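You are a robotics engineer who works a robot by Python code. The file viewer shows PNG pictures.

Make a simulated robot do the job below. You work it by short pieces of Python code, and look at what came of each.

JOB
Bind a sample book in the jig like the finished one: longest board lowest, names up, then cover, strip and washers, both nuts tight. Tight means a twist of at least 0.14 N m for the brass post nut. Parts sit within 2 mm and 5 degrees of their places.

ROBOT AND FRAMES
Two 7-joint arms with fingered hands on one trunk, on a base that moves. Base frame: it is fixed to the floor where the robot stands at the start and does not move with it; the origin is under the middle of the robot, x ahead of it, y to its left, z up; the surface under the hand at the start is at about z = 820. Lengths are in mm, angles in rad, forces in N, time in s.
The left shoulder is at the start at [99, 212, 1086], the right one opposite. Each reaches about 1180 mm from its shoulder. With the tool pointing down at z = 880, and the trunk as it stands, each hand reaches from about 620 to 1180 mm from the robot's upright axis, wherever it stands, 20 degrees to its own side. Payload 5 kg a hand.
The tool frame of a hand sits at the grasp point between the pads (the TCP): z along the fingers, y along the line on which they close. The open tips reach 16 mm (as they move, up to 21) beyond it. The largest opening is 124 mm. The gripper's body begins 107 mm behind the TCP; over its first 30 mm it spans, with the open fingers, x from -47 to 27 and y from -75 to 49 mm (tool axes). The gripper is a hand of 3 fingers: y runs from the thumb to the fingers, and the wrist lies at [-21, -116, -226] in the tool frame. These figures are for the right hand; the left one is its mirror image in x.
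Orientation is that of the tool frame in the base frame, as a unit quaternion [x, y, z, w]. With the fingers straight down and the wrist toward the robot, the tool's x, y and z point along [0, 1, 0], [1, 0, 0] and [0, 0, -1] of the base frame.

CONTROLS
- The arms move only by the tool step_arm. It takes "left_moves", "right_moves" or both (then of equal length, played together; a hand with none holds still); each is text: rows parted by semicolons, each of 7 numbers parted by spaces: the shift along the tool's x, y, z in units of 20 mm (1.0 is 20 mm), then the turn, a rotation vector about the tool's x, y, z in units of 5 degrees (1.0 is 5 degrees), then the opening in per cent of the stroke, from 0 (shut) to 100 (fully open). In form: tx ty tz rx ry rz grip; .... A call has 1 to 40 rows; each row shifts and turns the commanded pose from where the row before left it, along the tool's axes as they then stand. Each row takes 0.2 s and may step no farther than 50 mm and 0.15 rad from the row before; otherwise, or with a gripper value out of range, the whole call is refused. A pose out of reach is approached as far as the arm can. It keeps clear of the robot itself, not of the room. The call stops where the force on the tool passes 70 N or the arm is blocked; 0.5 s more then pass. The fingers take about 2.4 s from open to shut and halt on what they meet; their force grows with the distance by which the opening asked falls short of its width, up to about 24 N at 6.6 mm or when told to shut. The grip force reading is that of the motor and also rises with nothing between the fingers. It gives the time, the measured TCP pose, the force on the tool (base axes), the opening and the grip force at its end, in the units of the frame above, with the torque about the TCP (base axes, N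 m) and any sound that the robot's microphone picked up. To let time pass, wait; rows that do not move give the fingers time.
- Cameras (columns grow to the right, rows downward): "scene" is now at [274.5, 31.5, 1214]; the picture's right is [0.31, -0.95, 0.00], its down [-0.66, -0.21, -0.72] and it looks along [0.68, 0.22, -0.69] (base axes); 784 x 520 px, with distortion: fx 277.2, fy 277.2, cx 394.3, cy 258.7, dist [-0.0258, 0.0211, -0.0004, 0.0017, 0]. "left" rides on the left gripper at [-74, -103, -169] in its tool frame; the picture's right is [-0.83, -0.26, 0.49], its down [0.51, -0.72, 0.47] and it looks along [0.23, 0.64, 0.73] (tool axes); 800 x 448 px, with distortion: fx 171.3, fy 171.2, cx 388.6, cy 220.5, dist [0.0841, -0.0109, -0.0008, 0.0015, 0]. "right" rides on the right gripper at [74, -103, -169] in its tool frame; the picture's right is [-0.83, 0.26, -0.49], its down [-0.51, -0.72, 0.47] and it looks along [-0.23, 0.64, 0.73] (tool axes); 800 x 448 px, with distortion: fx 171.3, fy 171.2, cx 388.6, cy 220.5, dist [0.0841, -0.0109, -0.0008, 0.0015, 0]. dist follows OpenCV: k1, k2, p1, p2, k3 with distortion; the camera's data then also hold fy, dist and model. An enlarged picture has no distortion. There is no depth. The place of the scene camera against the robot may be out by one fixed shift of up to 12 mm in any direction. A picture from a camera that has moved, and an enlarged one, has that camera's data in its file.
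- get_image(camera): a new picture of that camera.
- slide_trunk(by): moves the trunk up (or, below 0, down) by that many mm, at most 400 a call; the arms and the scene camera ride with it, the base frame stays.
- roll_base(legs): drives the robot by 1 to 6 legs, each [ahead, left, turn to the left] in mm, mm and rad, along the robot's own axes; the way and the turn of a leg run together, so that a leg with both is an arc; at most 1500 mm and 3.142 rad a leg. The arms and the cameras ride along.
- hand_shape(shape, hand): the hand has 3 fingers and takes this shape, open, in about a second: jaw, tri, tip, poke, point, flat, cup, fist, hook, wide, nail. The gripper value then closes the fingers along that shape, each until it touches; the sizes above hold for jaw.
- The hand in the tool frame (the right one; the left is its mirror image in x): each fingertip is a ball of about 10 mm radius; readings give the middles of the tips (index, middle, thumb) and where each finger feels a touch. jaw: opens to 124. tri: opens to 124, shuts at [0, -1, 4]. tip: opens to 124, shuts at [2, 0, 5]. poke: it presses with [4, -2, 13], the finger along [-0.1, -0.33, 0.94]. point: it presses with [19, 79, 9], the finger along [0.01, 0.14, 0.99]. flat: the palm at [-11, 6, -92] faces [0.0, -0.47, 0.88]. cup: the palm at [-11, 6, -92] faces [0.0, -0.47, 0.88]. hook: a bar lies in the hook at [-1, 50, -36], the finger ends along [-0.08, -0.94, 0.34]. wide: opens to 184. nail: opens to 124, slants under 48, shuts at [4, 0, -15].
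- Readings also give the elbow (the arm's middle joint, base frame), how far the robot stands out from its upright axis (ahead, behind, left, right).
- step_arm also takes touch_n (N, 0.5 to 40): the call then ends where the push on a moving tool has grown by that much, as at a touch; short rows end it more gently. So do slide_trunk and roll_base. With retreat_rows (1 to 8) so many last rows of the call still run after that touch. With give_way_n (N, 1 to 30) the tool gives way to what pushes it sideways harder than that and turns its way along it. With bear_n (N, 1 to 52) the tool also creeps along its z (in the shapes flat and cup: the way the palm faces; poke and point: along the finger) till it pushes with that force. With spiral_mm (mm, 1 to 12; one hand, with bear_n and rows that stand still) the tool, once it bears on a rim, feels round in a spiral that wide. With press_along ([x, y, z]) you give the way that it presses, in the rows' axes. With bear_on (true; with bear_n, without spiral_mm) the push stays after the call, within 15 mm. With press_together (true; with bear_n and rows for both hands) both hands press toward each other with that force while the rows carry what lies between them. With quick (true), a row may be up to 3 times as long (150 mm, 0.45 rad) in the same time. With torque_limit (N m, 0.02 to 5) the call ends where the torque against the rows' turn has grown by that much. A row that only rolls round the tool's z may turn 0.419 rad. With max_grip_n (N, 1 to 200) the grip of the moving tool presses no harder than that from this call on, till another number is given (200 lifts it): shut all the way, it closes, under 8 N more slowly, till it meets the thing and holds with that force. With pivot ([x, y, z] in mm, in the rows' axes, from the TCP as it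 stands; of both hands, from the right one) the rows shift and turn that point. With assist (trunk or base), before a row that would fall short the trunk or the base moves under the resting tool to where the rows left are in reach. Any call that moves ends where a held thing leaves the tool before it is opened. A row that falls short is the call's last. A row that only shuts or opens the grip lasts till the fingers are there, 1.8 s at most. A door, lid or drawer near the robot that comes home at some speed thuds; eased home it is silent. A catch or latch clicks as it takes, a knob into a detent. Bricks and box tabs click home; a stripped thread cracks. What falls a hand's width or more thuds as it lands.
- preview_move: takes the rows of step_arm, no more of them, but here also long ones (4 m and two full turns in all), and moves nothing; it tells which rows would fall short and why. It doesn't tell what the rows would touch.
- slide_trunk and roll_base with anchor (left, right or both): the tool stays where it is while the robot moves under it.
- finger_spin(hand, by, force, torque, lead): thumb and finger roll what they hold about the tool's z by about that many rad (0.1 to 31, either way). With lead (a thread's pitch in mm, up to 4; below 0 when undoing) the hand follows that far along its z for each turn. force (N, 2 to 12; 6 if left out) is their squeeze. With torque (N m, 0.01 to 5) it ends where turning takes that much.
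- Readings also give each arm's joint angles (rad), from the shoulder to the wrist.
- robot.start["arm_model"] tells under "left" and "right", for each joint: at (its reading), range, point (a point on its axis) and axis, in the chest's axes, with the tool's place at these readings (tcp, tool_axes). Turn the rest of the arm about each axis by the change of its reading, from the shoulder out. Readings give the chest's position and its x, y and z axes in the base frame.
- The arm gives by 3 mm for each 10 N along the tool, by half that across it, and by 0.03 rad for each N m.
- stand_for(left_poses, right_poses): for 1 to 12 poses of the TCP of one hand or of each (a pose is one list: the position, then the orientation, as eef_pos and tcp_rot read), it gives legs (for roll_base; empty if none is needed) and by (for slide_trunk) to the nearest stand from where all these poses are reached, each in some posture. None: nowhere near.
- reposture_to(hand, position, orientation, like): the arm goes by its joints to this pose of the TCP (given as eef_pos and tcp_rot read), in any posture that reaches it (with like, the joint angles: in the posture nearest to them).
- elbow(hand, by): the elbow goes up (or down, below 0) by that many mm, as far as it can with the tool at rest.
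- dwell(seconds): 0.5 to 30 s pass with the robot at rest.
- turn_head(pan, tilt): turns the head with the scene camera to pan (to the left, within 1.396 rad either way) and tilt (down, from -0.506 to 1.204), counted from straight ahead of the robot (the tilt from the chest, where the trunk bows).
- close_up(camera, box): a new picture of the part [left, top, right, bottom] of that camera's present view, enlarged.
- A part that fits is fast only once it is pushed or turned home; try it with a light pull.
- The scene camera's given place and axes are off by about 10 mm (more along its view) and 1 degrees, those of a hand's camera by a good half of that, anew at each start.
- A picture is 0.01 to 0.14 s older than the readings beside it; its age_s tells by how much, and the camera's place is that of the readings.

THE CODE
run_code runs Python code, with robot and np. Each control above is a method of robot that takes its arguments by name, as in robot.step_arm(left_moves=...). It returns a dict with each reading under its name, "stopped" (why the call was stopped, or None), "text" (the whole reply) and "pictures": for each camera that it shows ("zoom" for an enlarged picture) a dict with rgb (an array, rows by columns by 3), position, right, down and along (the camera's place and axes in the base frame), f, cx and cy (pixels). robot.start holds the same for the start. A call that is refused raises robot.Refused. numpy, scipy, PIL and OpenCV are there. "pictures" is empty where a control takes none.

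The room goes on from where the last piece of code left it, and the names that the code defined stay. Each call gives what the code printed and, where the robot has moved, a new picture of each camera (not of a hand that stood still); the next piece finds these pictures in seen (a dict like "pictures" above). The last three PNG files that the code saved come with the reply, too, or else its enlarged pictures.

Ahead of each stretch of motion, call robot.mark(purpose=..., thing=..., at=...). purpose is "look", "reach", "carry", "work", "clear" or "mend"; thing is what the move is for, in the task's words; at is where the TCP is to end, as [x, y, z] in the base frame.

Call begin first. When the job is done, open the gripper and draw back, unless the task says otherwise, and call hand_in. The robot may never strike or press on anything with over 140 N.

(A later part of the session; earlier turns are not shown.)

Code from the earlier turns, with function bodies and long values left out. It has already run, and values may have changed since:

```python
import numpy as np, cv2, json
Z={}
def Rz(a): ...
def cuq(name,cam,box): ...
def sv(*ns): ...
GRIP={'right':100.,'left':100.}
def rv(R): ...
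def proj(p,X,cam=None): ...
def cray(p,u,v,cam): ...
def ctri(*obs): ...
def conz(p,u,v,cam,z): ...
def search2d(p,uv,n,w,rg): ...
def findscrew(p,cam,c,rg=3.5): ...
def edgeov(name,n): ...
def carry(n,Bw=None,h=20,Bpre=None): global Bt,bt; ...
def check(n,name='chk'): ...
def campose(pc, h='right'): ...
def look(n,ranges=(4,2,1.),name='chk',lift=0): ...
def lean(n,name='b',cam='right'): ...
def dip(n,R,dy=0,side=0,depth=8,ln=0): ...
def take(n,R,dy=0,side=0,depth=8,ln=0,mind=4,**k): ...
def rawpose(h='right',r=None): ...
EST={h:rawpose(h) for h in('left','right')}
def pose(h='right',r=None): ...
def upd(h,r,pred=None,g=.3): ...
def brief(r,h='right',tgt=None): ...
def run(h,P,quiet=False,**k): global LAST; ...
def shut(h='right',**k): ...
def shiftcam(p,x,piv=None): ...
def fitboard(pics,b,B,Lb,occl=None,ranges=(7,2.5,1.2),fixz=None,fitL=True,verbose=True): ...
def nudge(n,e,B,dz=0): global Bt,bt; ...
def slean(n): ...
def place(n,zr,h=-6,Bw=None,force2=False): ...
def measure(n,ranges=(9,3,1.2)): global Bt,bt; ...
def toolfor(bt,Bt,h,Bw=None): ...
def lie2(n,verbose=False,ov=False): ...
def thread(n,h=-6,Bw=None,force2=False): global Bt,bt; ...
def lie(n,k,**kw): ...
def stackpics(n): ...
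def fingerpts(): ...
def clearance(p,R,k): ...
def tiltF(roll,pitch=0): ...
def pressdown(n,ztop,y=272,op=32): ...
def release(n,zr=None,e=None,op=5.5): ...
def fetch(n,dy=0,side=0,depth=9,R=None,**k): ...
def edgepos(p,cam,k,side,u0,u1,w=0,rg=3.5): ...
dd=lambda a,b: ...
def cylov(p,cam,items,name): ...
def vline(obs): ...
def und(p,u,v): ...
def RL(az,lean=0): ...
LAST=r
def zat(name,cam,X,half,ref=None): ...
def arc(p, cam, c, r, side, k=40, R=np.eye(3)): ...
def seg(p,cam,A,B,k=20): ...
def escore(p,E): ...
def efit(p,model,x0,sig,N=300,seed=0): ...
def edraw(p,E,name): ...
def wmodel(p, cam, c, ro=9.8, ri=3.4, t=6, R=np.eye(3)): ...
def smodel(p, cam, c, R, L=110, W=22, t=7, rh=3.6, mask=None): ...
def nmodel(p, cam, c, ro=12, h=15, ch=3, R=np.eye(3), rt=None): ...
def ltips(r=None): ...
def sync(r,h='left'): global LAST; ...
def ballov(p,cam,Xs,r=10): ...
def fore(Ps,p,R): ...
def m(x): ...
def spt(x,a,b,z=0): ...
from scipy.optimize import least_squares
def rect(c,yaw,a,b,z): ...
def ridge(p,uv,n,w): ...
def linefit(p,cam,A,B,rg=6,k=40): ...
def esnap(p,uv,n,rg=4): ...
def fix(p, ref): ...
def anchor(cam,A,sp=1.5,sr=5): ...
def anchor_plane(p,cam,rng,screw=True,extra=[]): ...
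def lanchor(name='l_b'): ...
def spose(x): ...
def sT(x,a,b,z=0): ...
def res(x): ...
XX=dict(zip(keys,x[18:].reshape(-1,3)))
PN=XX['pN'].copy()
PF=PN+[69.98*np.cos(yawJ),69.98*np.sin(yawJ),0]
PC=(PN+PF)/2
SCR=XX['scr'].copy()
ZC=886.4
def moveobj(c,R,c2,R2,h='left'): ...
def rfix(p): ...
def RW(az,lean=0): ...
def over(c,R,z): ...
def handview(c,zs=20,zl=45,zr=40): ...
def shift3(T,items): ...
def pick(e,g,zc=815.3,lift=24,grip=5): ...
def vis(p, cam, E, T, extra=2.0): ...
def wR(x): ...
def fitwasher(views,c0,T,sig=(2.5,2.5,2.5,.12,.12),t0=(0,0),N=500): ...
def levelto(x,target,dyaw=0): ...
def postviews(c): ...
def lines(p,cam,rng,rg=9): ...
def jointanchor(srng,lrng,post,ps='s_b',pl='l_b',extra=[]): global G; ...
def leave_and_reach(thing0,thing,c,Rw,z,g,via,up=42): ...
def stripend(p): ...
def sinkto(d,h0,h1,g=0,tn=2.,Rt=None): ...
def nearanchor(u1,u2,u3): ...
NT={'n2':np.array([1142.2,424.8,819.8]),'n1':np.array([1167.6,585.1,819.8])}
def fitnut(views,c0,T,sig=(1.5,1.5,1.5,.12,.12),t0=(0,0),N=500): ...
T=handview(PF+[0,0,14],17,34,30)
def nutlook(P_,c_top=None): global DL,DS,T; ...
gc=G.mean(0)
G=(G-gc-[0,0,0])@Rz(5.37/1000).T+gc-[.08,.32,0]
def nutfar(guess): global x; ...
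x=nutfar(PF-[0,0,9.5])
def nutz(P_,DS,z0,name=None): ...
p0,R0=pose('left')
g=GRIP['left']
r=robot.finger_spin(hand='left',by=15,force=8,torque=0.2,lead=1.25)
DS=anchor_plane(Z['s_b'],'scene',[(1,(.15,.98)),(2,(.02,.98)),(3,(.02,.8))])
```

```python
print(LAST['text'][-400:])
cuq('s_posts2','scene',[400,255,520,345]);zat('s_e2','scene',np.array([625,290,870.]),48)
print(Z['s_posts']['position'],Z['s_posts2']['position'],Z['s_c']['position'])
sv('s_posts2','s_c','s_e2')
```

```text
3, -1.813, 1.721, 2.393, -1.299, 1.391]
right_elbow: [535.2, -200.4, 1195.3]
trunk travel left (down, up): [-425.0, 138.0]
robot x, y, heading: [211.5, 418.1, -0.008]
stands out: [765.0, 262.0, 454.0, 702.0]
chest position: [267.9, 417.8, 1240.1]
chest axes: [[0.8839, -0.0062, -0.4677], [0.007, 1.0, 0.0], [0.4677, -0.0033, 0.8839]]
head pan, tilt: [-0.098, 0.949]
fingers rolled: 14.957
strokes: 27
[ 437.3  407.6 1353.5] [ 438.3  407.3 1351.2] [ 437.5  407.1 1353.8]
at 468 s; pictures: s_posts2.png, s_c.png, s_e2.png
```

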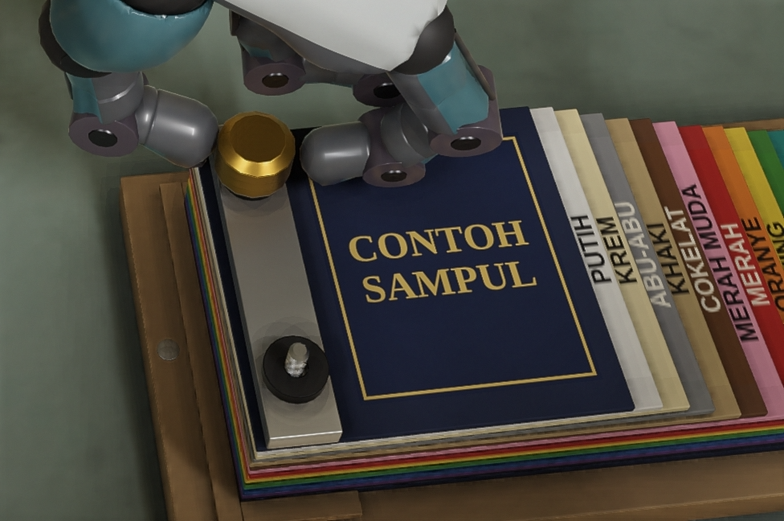

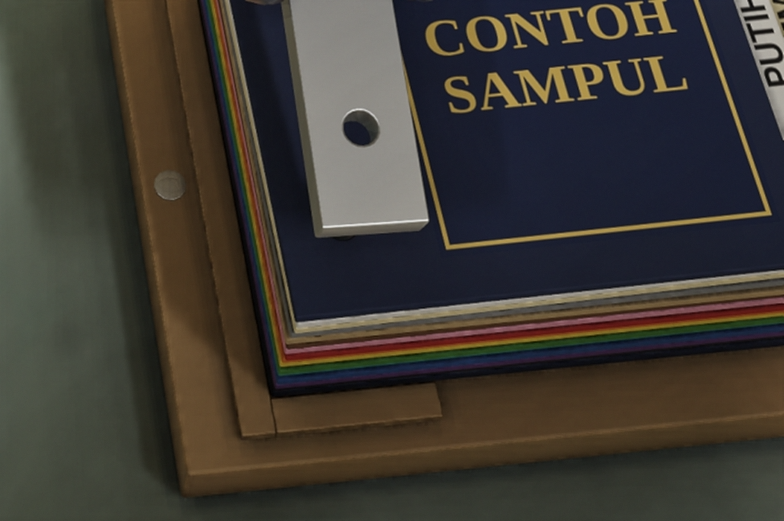

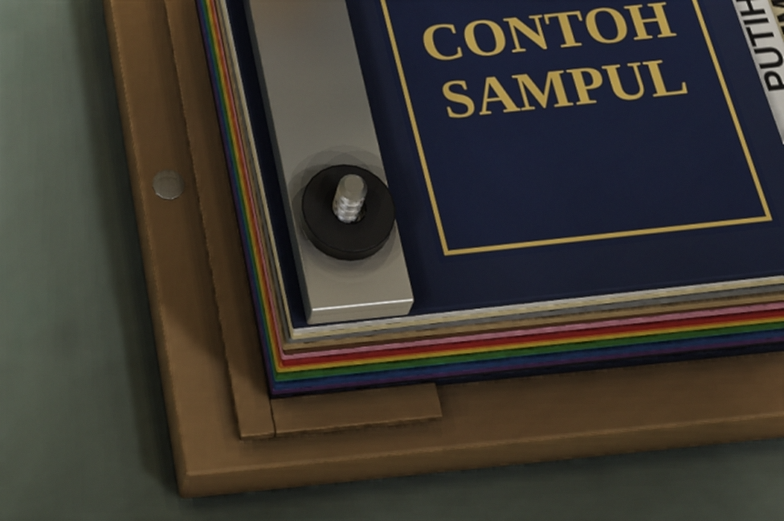

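```python
Z['r_p_old']=Z['r_p'];po=Z['r_p_old']
def samebox(po,name,cam,ref):
    H,W=po['rgb'].shape[:2];D=np.array([cray(po,u,v,None)[1] if False else (np.array([(u-po['cx'])/po['f'],(v-po['cy'])/po['f'],1])) for u,v in((0,0),(W,H))])
    K=np.array([[ref['f'],0,ref['cx']],[0,ref['fy'],ref['cy']],[0,0,1.]]);uv=cv2.projectPoints(D,np.zeros(3),np.zeros(3),K,np.array(ref['dist'],float))[0][:,0]
    return cuq(name,cam,[uv[0,0],uv[0,1],uv[1,0],uv[1,1]])
ref=robot.get_image(camera='right')['pictures']['right']
pn=zat('r_p2','right',PN-[0,0,5],14,ref);print(pn['position'],po['position'],pn['along'],po['along'],pn['f'],po['f'],pn['cx'],po['cx'],pn['cy'],po['cy'])
zat('r_a','right',PC+[0,0,0],60,ref);sv('r_p_old','r_p2','r_a')
```

```text
[ 940.8  126.5 1046.6] [ 940.8  126.4 1046.6] [-0.567  0.468 -0.678] [-0.567  0.468 -0.678] 2933.1 2933.1 307.7 307.7 -996.6 -997.2
at 468 s; pictures: r_p_old.png, r_p2.png, r_a.png
```

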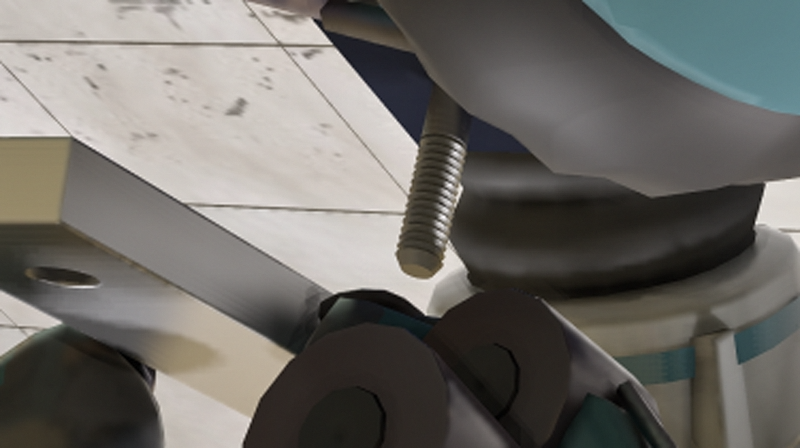

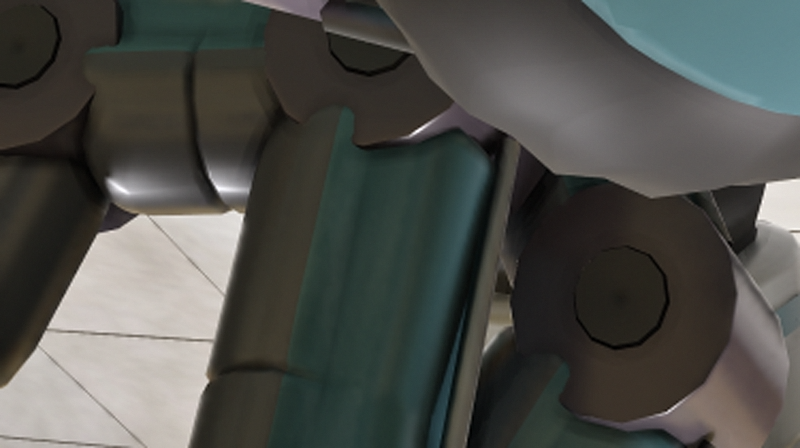

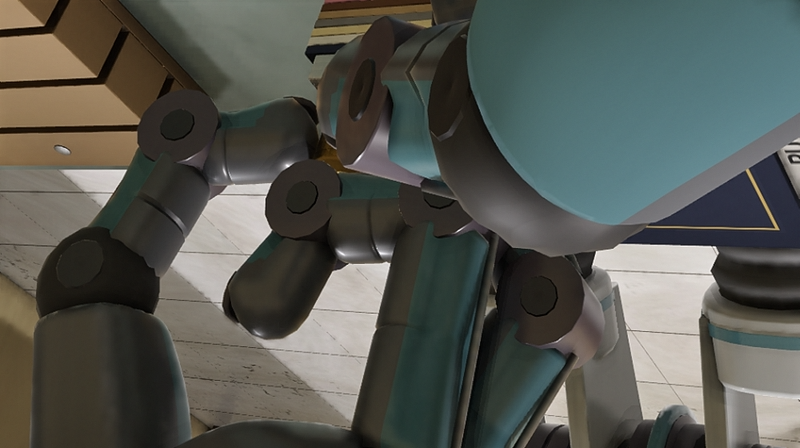

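```python
A=[(Z['s_e2'],findscrew(Z['s_e2'],'scene',SCR,2)[0],SCR,1),(Z['s_e2'],np.array([239.5,437.5]),XX['rA'],.5),(Z['s_e2'],np.array([273.,434.5]),XX['rJ'],.5),(Z['s_e2'],np.array([442,416.5]),XX['rB'],.5)]
DS=anchor('scene',A,.5,.7);ps=shiftcam(Z['s_e2'],DS);pr=rfix(Z['r_a'])
g2,e_=ctri((ps,'scene',771,218),(pr,'right',779,229.5));print(g2,e_,g2-XX['g2'])
print(conz(ps,771,218,'scene',ZC)-XX['g2'],conz(ps,351,183,'scene',PN[2])-PN, conz(ps,292,329,'scene',ZC)-XX['cov'])
zat('l_d','left',PN+[0,10,-30],55);sv('l_b','l_d')
```

```text
scene anchor [ 0.17  0.05 -0.02  0.06 -0.1   0.18] [-0.09  0.08  0.03 -0.1   0.15 -0.1  -0.02  0.03]
[618.395 209.782 886.384] 0.0 [-1.131  0.611 -0.053]
[-1.139  0.611 -0.037] [-0.855  0.947  0.   ] [-1.572  0.931  0.068]
at 468 s; pictures: l_b.png, l_d.png
```

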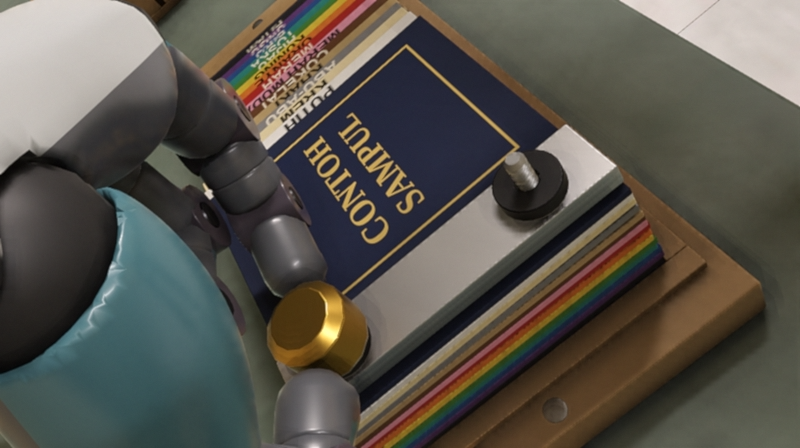

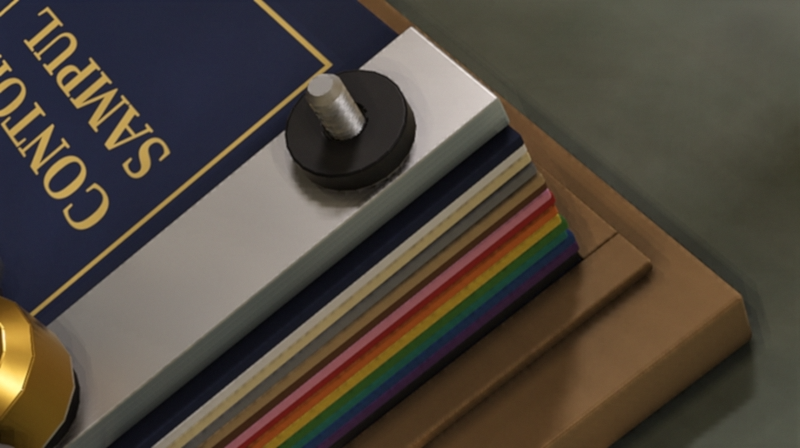

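```python
def jiganchor():
    p=zat('s_e2','scene',np.array([625,290,870.]),48)
    return anchor('scene',[(p,findscrew(p,'scene',SCR,2)[0],SCR,1)],.3,.4)
def coverfit(p,rng):
    ob_=lines(p,'scene',rng);gc=G0r.mean(0)
    def f(x):
        g=(G0r-gc)@Rz(x[2]/1000).T+gc+[x[0],x[1],0];e=[]
        for i,uv in ob_:
            a,b=proj(p,[g[i],g[(i+1)%4]],'scene');t=(b-a)/np.linalg.norm(b-a);e.append((uv-a)@[-t[1],t[0]])
        return np.concatenate(e)
    o=least_squares(f,np.zeros(3),loss='soft_l1');return o.x,(G0r-gc)@Rz(o.x[2]/1000).T+gc+[o.x[0],o.x[1],0]
G0r=np.array([[705.69,280.77,886.4],[705.12,208.97,886.4],[619.62,209.6,886.4],[620.16,281.4,886.4]]);PN0,PF0=PN.copy(),PF.copy()
cv_,G=coverfit(shiftcam(Z['s_b'],DS),[(1,(.15,.98)),(2,(.02,.98)),(3,(.02,.75))]);print('cover shift',cv_)
ps=shiftcam(Z['s_a'],DS)
# left camera on the cover + jig screw
DL=anchor_plane(Z['l_b'],'left',[(1,(.3,.98)),(2,(.02,.98)),(3,(.15,.7))],extra=[(proj(Z['l_b'],cray(Z['l_d'],651,265,'left')[0]+200*cray(Z['l_d'],651,265,'left')[1],'left')[0],XX['rA'])]);pl=shiftcam(Z['l_a'],DL)
x,s=fitnut([(ps,'scene'),(pl,'left')],PF+[-1,.8,-11],T,(1,1,2.5,.04,.04));print(x.round(3),s,np.degrees(x[3:]),'bottom-post0',(x[:3]-PF).round(2),'gap',(x[2]-ZC-13).round(2))
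print('near tip',ctri((shiftcam(Z['s_e2'],DS),'scene',351,183),(shiftcam(Z['l_d'],DL),'left',319,86)),PN)
```

```text
cover shift [-1.235  0.68   0.947]
left anchor [ 0.5  -0.1   0.22  3.11 -0.16  1.23] rms 0.57
[695.608 302.931 900.081   0.001   0.043] 0.43128717275865425 [0.048 2.451] bottom-post0 [ -2.01   0.59 -10.75] gap 0.68
near tip (array([626.644, 304.612, 911.275]), 0.0) [627.651 303.596 910.829]
at 468 s; pictures: a.png, b.png
```

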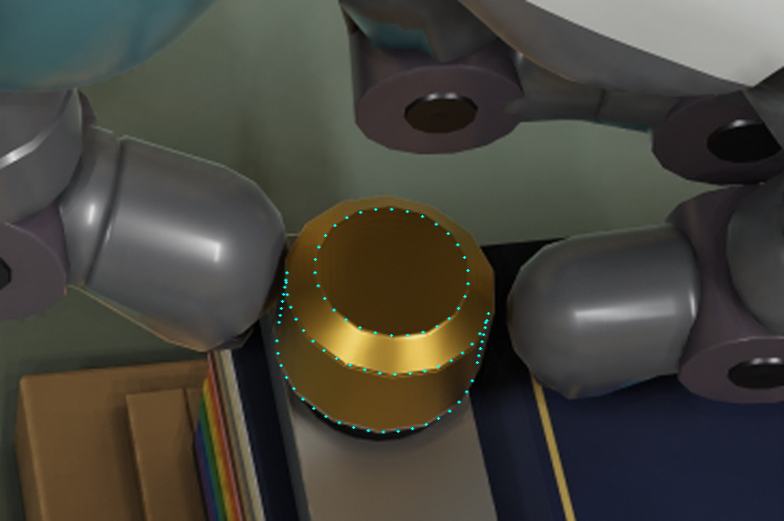

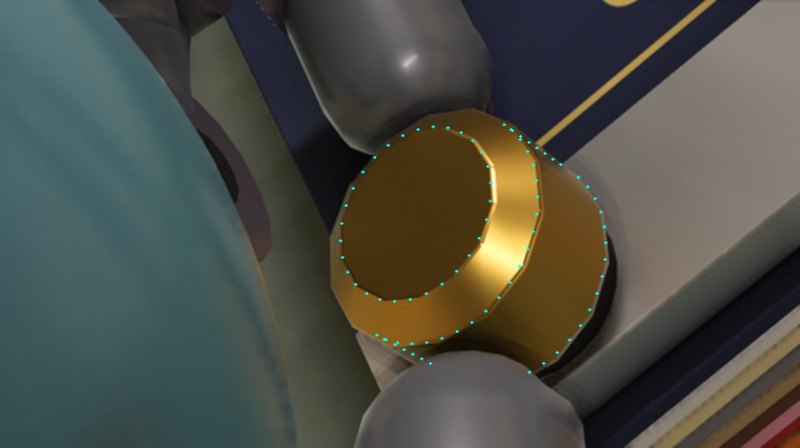

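```python
p0,R0=pose('left');g=GRIP['left'];p1=p0+[-3.0,.9,.6]
robot.mark(purpose='work',thing='nut',at=p1.round().tolist())
r=run('left',[(p0,R0,g),(p0+[-2,.6,.4],R0,g),(p1,R0,g),(p1,R0,0)],max_grip_n=16);ltips()
nutlook(PF);sv('s_a','l_a');Z['s_n0']=Z['s_a'];Z['l_n0']=Z['l_a']
```

```text
t=469.9 p=[701.3 294.8 892.1] F=[1.0, 1.1, -0.8] T=[-0.01, 0.07, -0.04] open=18.4 gf=7.2 elbow=[608. 780. 906.] err=[ 1.1 -1.1 -0.1] [0. 0. 0.]
   left_touch: [[-3.8, 11.1, -15.4], -, [-4.9, -12.6, -16.2]]
tips tool [[-6.7, 17.9, -14.7], [12.4, -3.4, -64.6], [-2.7, -21.6, -16.7]] base [[690.2, 280.2, 907.6], [713.3, 299.3, 956.7], [702.4, 318.0, 907.8]]
at 470 s; pictures: scene, left, s_a.png, l_a.png
```

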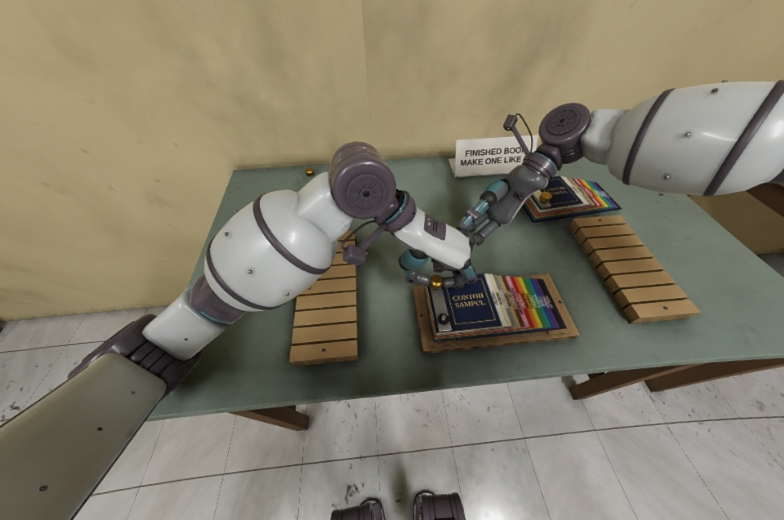

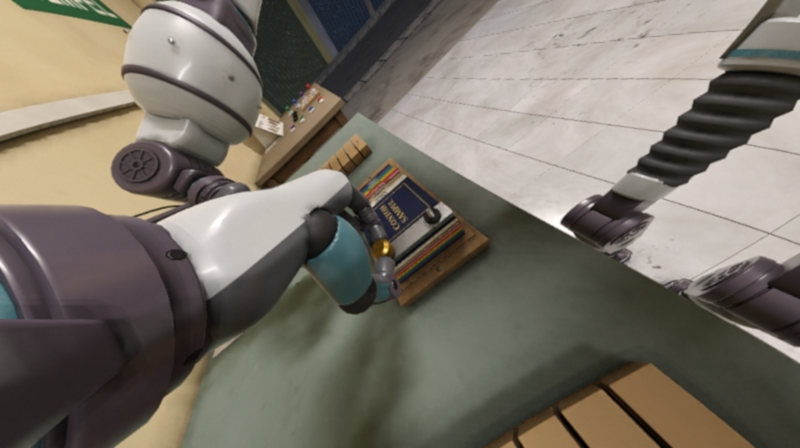

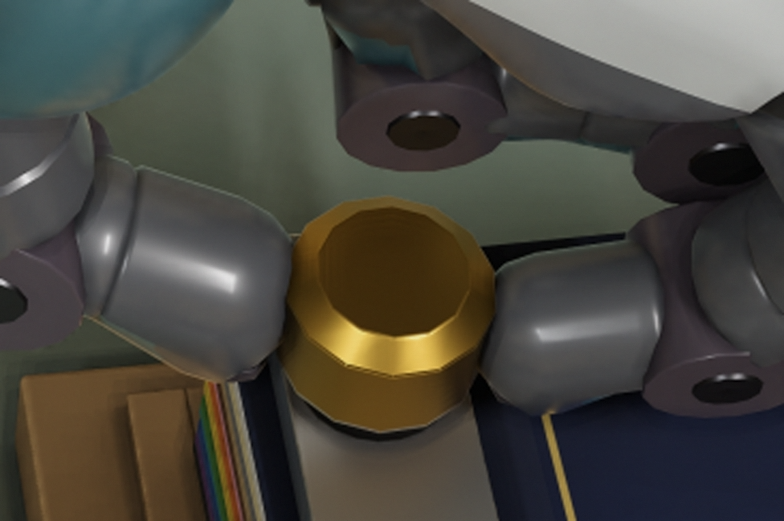

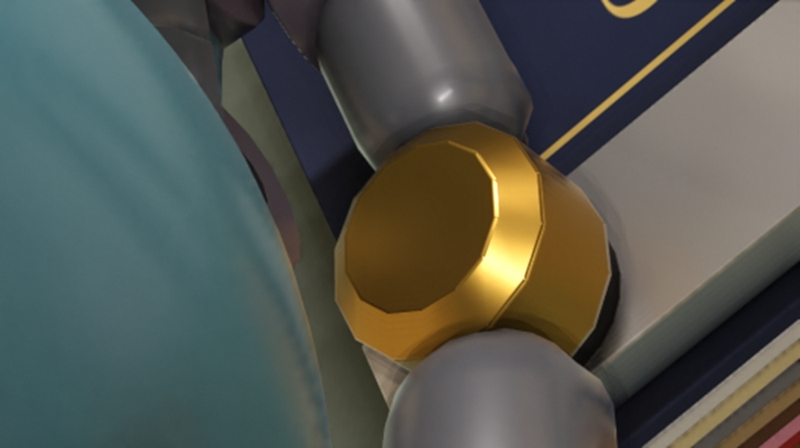

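```python
def twist(ang,step=.05,shift=np.zeros(3),g=0,c_tool=None,sink=0.,**kw):
    p0,R0=pose('left');T_=np.array(LAST['left_fingertips'])[[0,2]].mean(0) if c_tool is None else c_tool;c=p0+R0@T_
    n=int(np.ceil(abs(ang)/step));P=[(p0,R0,GRIP['left'])]
    for i in range(1,n+1):
        D=Rz(-ang*i/n);P.append((c+D@(p0-c)+shift*min(1,i/4)-[0,0,sink*i/n],D@R0,g))
    r=run('left',P,**kw);EST['left']=rawpose('left') if r['stopped'] else EST['left'];print('turned',(-rv(rawpose('left')[1]@R0.T)[2]).round(3));ltips();return r
r=twist(.7,shift=np.array([1.2,-.7,0]),torque_limit=.2)
nutlook(PF);sv('s_a','l_a','s_b')
```

```text
t=473.5 p=[700.1 293.7 891.3] F=[1.0, 0.3, 0.5] T=[-0.04, -0.02, 0.18] open=16.3 gf=15.8 elbow=[638. 749. 930.] err=[ 1.6  0.7 -0.9] [-0.002 -0.     0.215]
   left_touch: [[-5.9, 11.3, -15.4], -, [-3.7, -12.5, -16.6]]
   stopped in row 11 (left hand): the torque grew by the amount asked; the commanded pose is now the measured one
turned 0.485
tips tool [[-5.5, 17.0, -13.0], [12.1, -2.6, -71.3], [-5.2, -20.3, -17.2]] base [[685.2, 284.8, 905.0], [712.5, 291.1, 962.5], [709.5, 313.3, 907.5]]
at 473 s; pictures: scene, left, s_a.png, l_a.png, s_b.png
```

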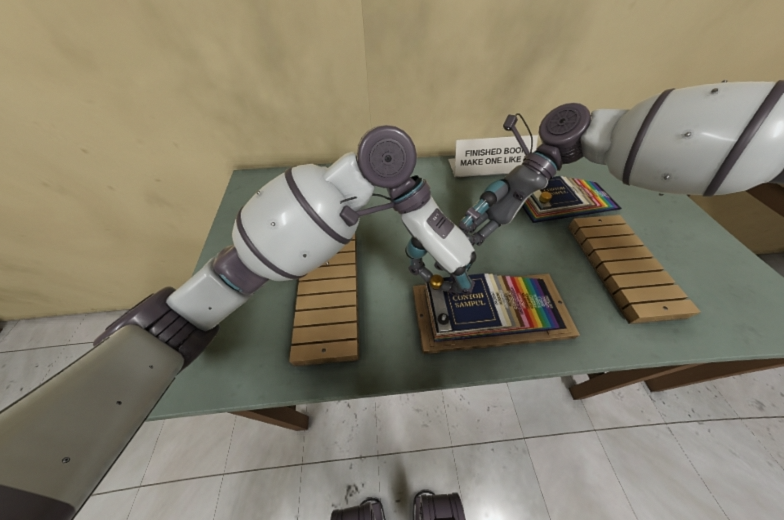

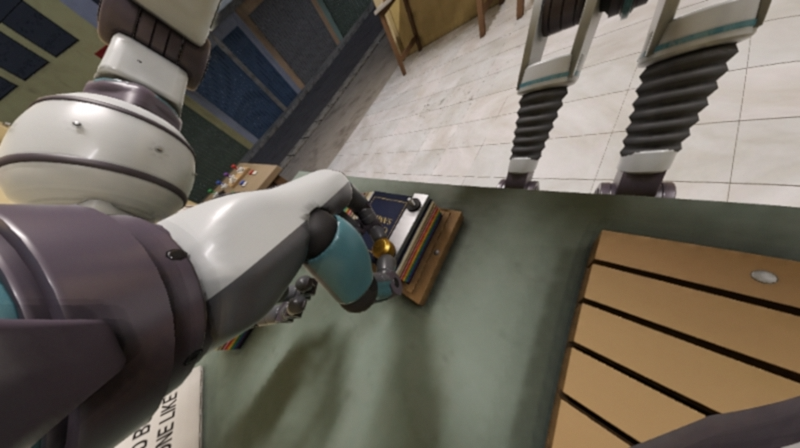

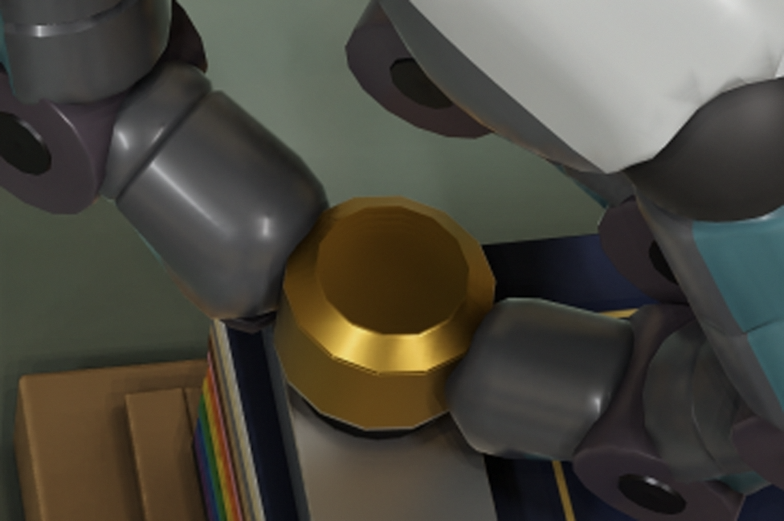

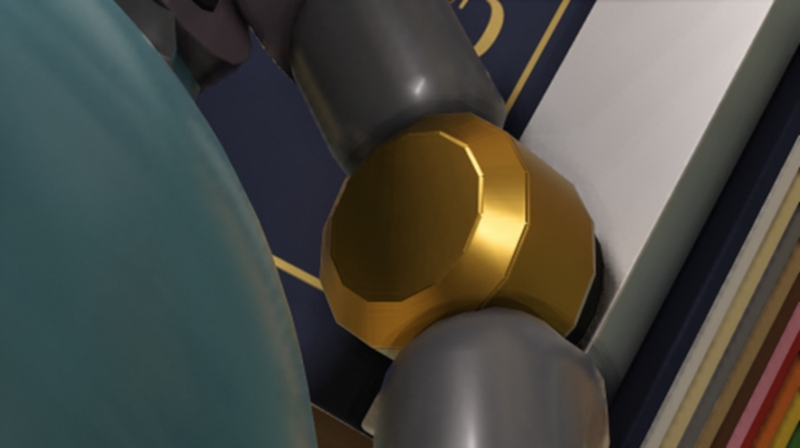

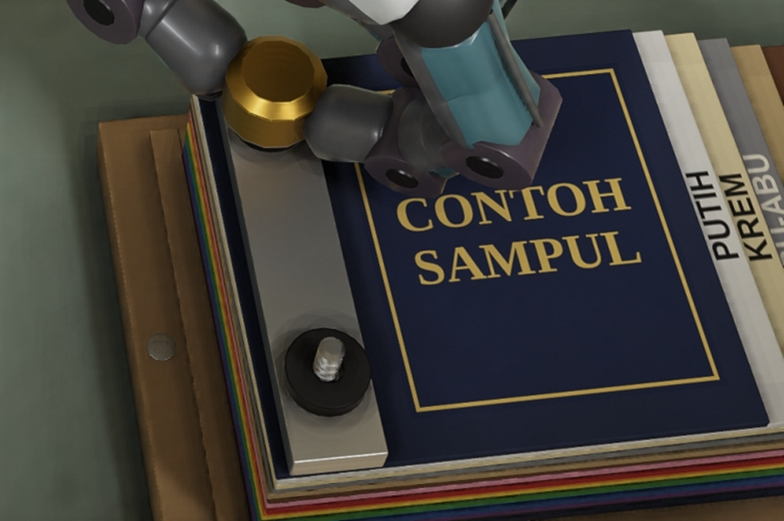

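```python
def coverpos(rng=[(1,(.4,.98)),(2,(.02,.98)),(3,(.02,.5))]):
    global G,DS
    DS=jiganchor();p=shiftcam(zat('s_b','scene',PC+[-12,-20,-10],52),DS);cv_,G=coverfit(p,rng);print('cover shift',cv_.round(2));return cv_
coverpos()
p0,R0=pose('left');d=np.array([1.8,-1.0,0])
r=run('left',[(p0,R0,0),(p0+d/3,R0,0),(p0+d*2/3,R0,0),(p0+d,R0,0),(p0+d,R0,0),(p0+d,R0,0),(p0+d,R0,0)]);ltips()
coverpos();sv('s_b')
```

```text
scene anchor [ 0.03  0.2  -0.02  0.18 -0.02  0.08] [-0.05  0.  ]
cover shift [-1.29  0.79  0.51]
t=474.7 p=[701.7 294.2 891.1] F=[-2.9, 1.1, 0.2] T=[-0.01, -0.01, 0.19] open=16.0 gf=16.3 elbow=[642. 750. 930.] err=[-0.2  1.5 -0.2] [-0.001 -0.002 -0.003]
   left_mean force: [-2.16, 1.68, 0.3]
   left_touch: [[-6.2, 10.9, -15.1], -, [-2.6, -12.2, -16.1]]
tips tool [[-5.5, 17.0, -13.0], [12.1, -2.6, -71.3], [-4.3, -20.1, -15.8]] base [[687.0, 284.2, 904.9], [714.2, 290.5, 962.5], [711.7, 312.0, 906.0]]
scene anchor [ 0.09  0.19  0.01  0.17 -0.09  0.09] [-0.05 -0.02]
cover shift [-0.42  0.52 -3.51]
at 475 s; pictures: scene, s_b.png
```

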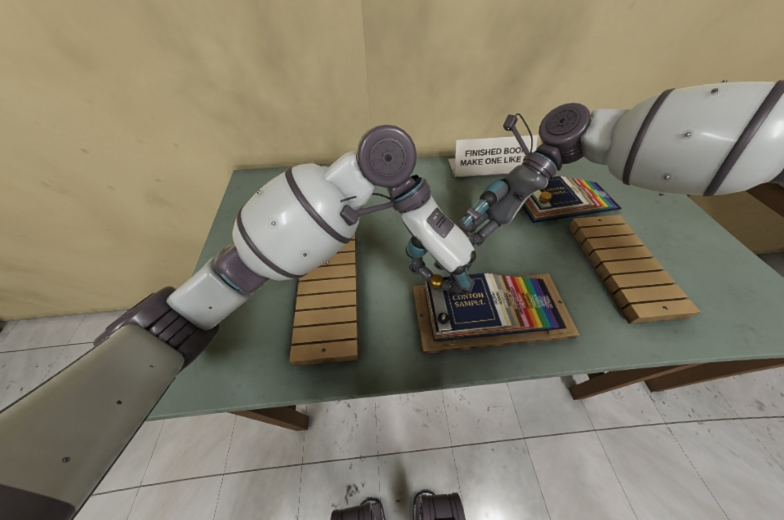

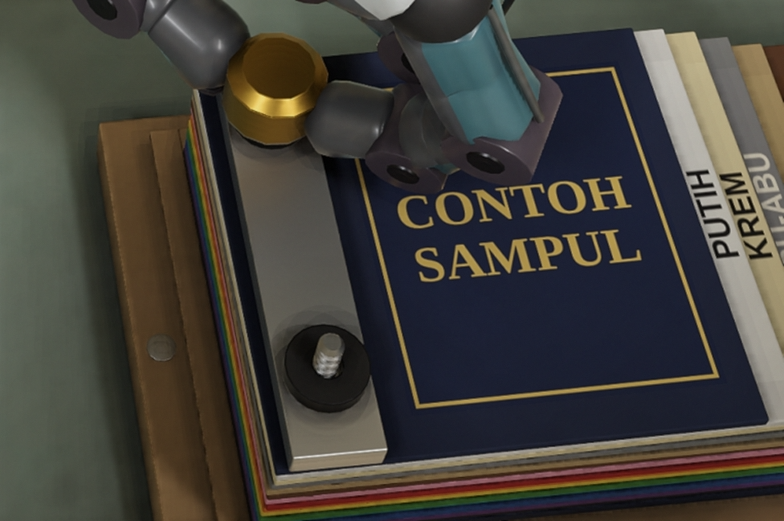

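```python
r=twist(.16,step=.04,shift=np.array([.2,-.6,0]),torque_limit=.06)
coverpos();nutlook(PF);sv('s_a','s_b')
```

```text
t=476.2 p=[701.8 292.1 892.1] F=[-2.4, 2.8, 0.7] T=[-0.07, -0.02, 0.28] open=15.9 gf=15.9 elbow=[648. 737. 933.] err=[ 0.6 -0.1  0.9] [-0.002 -0.004  0.006]
   left_touch: [[-6.2, 10.6, -13.0], -, [-3.0, -13.3, -15.2]]
turned 0.154
tips tool [[-5.5, 17.0, -13.0], [12.1, -2.6, -71.3], [-4.3, -20.1, -15.8]] base [[685.3, 285.7, 905.2], [713.1, 287.7, 962.8], [714.1, 309.2, 906.3]]
scene anchor [ 0.1   0.19  0.01  0.17 -0.09  0.09] [-0.05 -0.02]
cover shift [-0.44  0.42 -3.56]
at 476 s; pictures: scene, left, s_a.png, s_b.png
```

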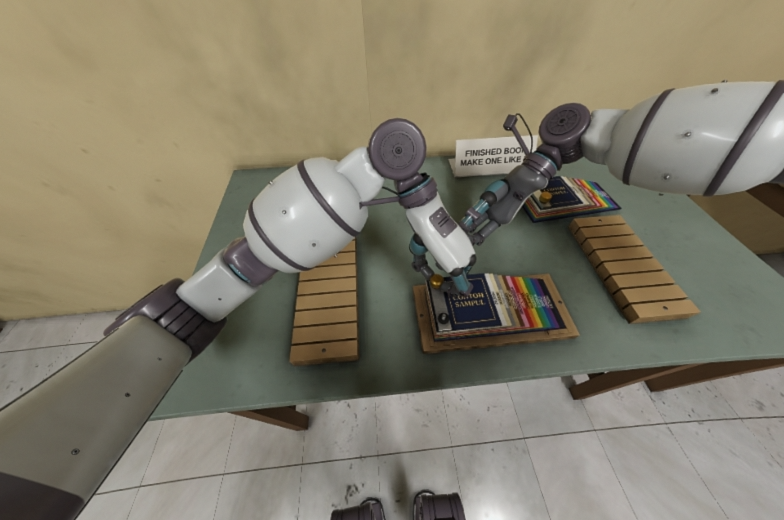

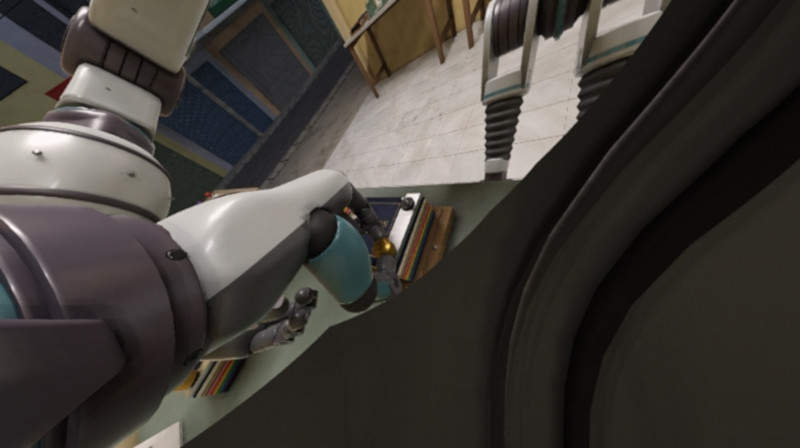

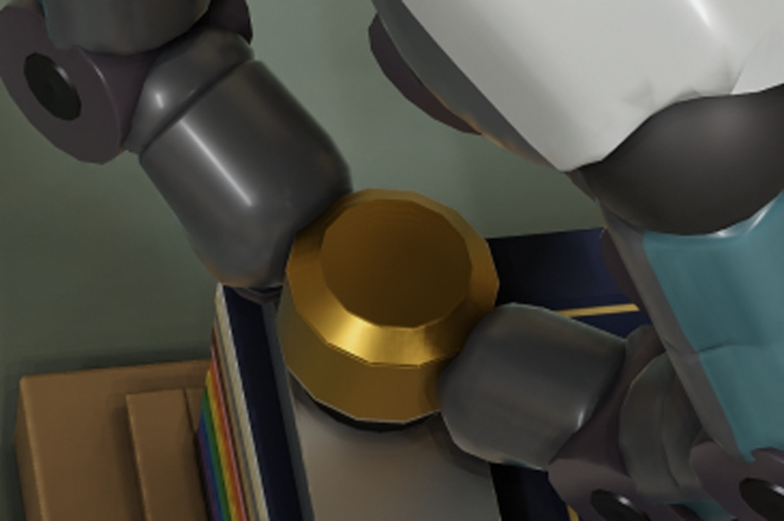

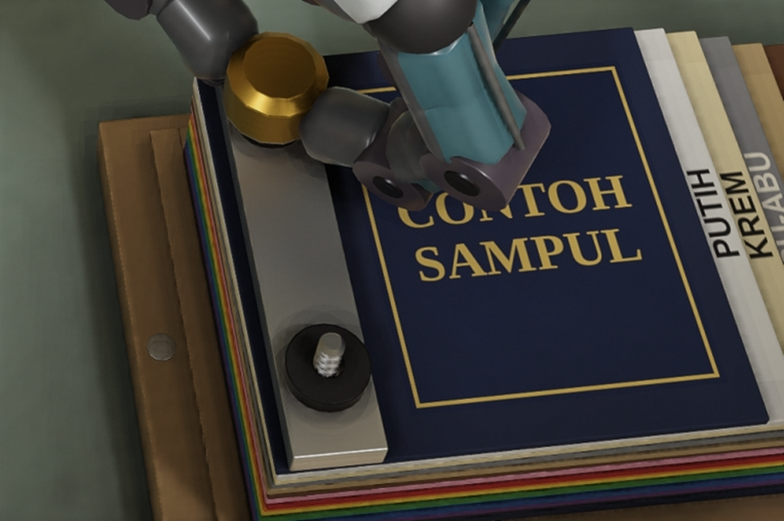

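```python
OFFL=np.array([0,4.6,0]);Rw=RW(-82,6)
r=leave_and_reach('nut','second nut',NT['n1']-[15,0,0],Rw,838,28,[860,430,950],up=40)
T=handview(NT['n1']+[-8,0,16],22,50)
edraw(Z['s_a'],ballov(Z['s_a'],'scene',T)+nmodel(Z['s_a'],'scene',NT['n1'],12,16,3.5,rt=9),'a');p=Z['l_a'];edraw(p,ballov(p,'left',T)+nmodel(p,'left',NT['n1'],12,16,3.5,rt=9),'b')
coverpos([(0,(.02,.98)),(1,(.02,.98)),(2,(.02,.98)),(3,(.02,.98))]);sv('s_b');print(LAST['left_joint angles'])
```

```text
every row is in reach
t=477.9 p=[700.5 292.  891.2] F=[0.2, 1.0, -0.4] T=[0.02, 0.02, 0.01] open=35.6 gf=0.0 elbow=[650. 734. 937.] err=[-0.9 -0.2 -0.3] [-0.001 -0.001 -0.003]
   left_mean force: [-0.09, 0.62, 0.3]
t=482.8 p=[1160.2  575.5  839.8] F=[-0.5, -0.3, -0.1] T=[-0.01, 0.02, 0.02] open=35.5 gf=0.1 elbow=[ 702.  766. 1033.] err=[ 1.7 -4.   1.8] [ 0.004 -0.001 -0.005]
tips tool [[-4.3, 26.2, -15.1], [12.5, -4.4, -56.6], [-3.5, -28.0, -17.5]] base [[1156.6, 552.4, 854.4], [1164.5, 586.5, 895.8], [1149.9, 606.2, 854.1]]
scene anchor [ 0.05  0.27 -0.02  0.25 -0.03  0.11] [-0.07  0.  ]
cover shift [-0.59  0.37 -3.78]
[1.559, 0.347, -0.679, 0.813, 1.381, -1.368, -1.299]
at 483 s; pictures: scene, left, a.png, b.png, s_b.png
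```

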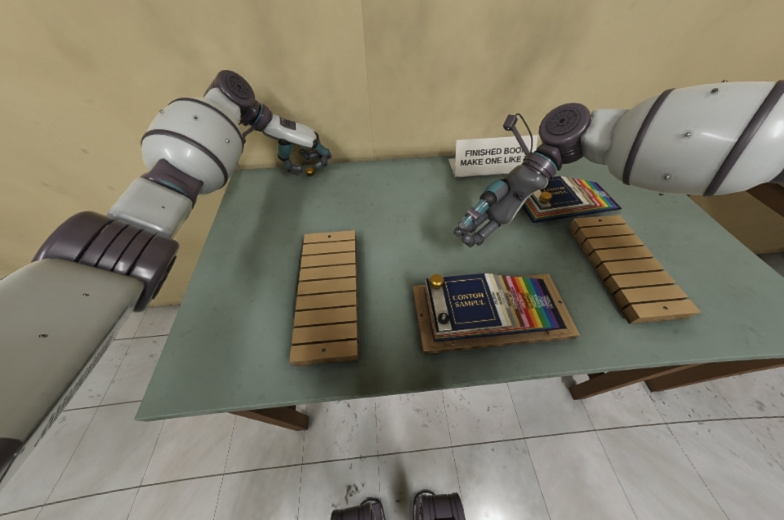

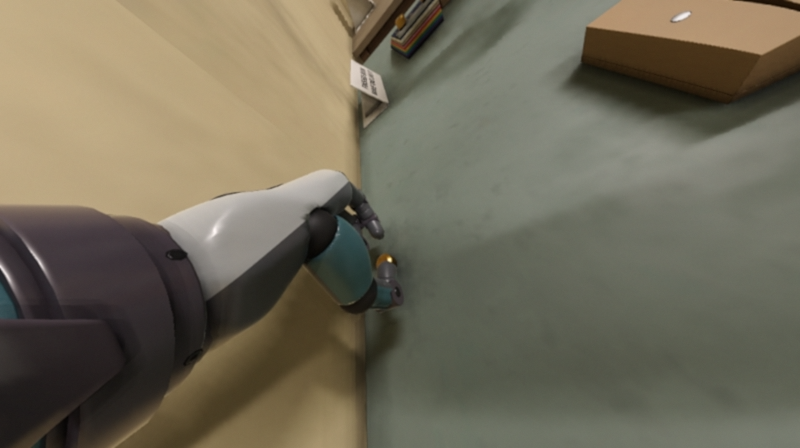

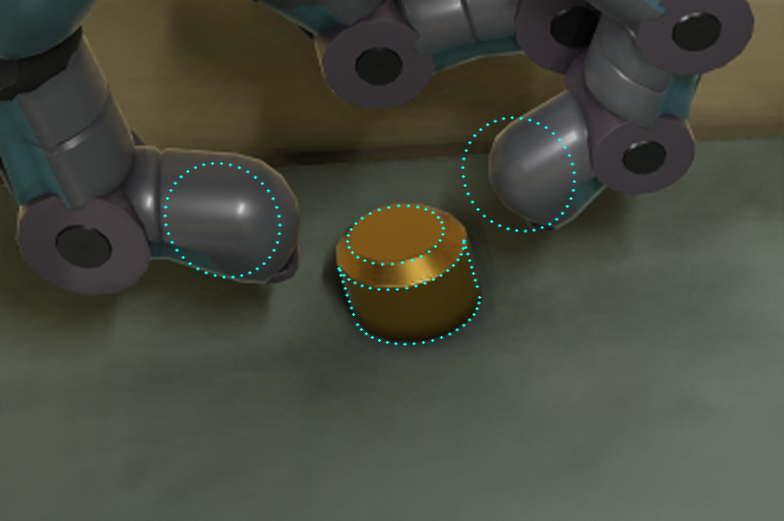

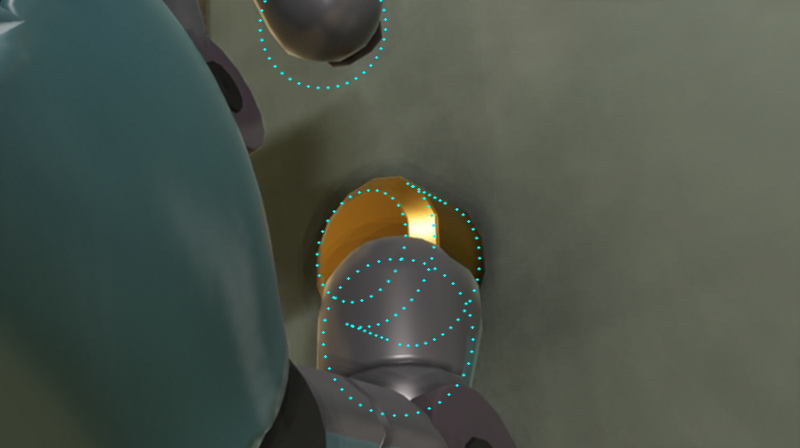

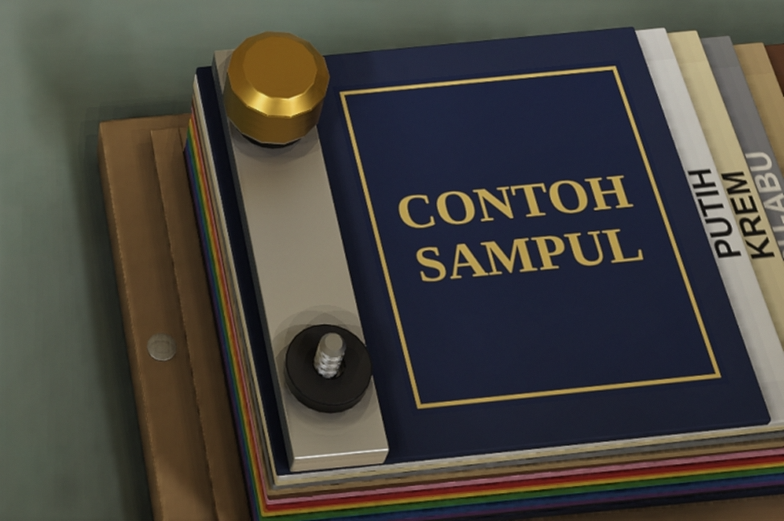

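```python
d,f=shift3(T,[(Z['s_a'],'scene',(23,-1)),(Z['l_a'],'left',(-4,-24))]);p0,R0=pose('left');print(d,f,T.mean(0)+d-NT['n1'])
e=NT['n1']-(T.mean(0)+d+R0@np.array([-.9,-1.,0]));e[2]=0;print(e,R0.T@e);assert np.linalg.norm(e)<20
tot=p0[2]-815.3+d[2];fr=[.2,.42,.64,.84,.96,1,1,1,1,1];zs=[1.5,4,7,10.5,14.5,18.5,tot-1.5,tot+.5,tot+2.5,tot+4.5]
r=run('left',[(p0,R0,28)]+[(p0+e*a-[0,0,z],R0,28) for a,z in zip(fr,zs)],touch_n=2.5);ltips()
T=handview(NT['n1']+[0,0,10],16,36);sv('s_a','l_a')
```

```text
[ 0.273 -4.187 -0.207] [ 0.2 -0.7  0.6  0.2] [-14.058  -5.412  34.271]
[15.078  4.546  0.   ] [15.477 -2.497  1.489]
t=485.3 p=[1175.7  581.3  816. ] F=[1.1, 1.0, 2.1] T=[0.05, 0.01, 0.0] open=34.7 gf=0.0 elbow=[ 714.  745. 1046.] err=[ 1.6 -1.6  5. ] [ 0.005 -0.002 -0.003]
   left_touch: [-, -, [-4.2, -27.2, -6.3]]
   stopped in row 10 (left hand): the force on the tool changed by as much as was asked; the commanded pose now lies on the row's line, as far along as the tool got
tips tool [[-4.3, 26.2, -15.1], [12.5, -4.4, -56.6], [-2.5, -28.1, -15.9]] base [[1173.2, 555.3, 831.8], [1181.1, 589.2, 873.3], [1167.8, 609.3, 830.2]]
at 485 s; pictures: scene, left, s_a.png, l_a.png
```

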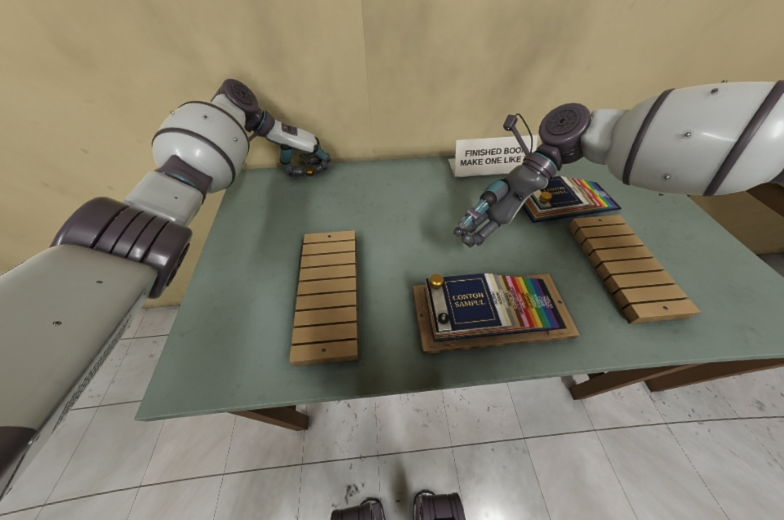

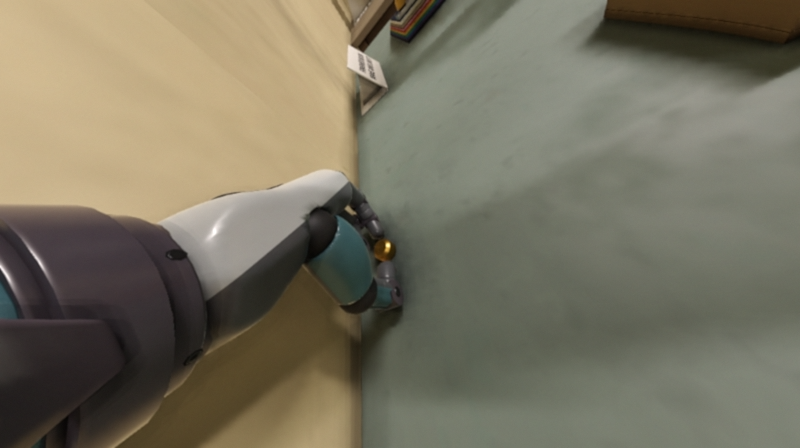

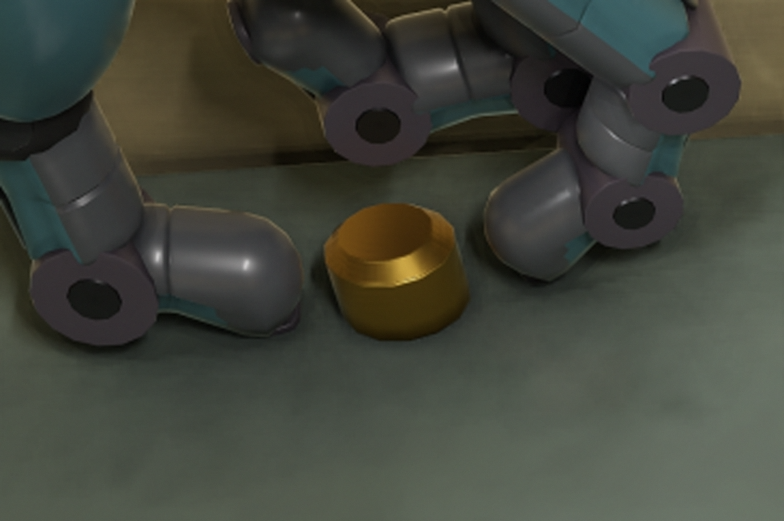

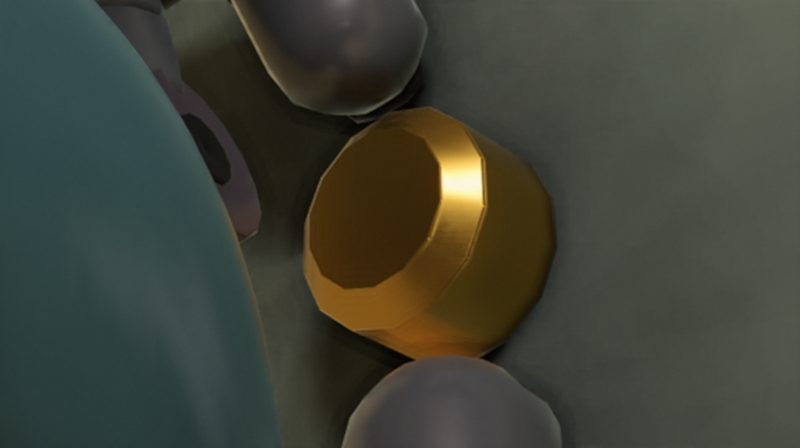

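```python
def ballfit(p,cam,T,dirs):
    # shift (px) of the two balls, using only the arcs that face the gap
    p0,R0=pose('left');E=ballov(p,cam,T);out=[];mid=proj(p,T.mean(0),cam)[0]
    for (uv,n),t in zip(E,T):
        c=proj(p,t,cam)[0];dd=(mid-c)/np.linalg.norm(mid-c);k=((uv-c)@dd)/np.linalg.norm(uv-c,axis=1)>.35
        d,g=search2d(p,uv[k],n[k],np.ones(k.sum()),32);out.append((uv[k]+d,n[k],d))
    return out
ps,pl=Z['s_a'],Z['l_a'];bs=ballfit(ps,'scene',T,None);bl=ballfit(pl,'left',T,None);print([b[2] for b in bs],[b[2] for b in bl])
ml=lambda x:nmodel(pl,'left',NT['n1']+[x[0],x[1],0],11.9,16,3.5,rt=8.9)[:3];xl,s=efit(pl,ml,[0,0],[3,3],200);dn=proj(pl,NT['n1']+[xl[0],xl[1],11],'left')[0]-proj(pl,NT['n1']+[0,0,11],'left')[0];print(xl,dn)
d,f=shift3(T,[(ps,'scene',np.mean([b[2] for b in bs],0)),(pl,'left',np.mean([b[2] for b in bl],0)-dn)]);print(d,f,T.mean(0)+d-NT['n1'])
edraw(ps,[b[:2] for b in bs]+nmodel(ps,'scene',NT['n1'],12,16,3.5,rt=9),'a');edraw(pl,[b[:2] for b in bl]+ml(xl),'b')
```

```text
[array([13.5,  1. ]), array([8.5, 4.5])] [array([ 12.5, -19. ]), array([ 21., -25.])]
[-1.382  0.671] [10.804  0.432]
[-1.159 -2.185  0.056] [ 0.1 -0.1  0.1  0. ] [ 1.729 -0.394 11.241]
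at 485 s; pictures: a.png, b.png
```

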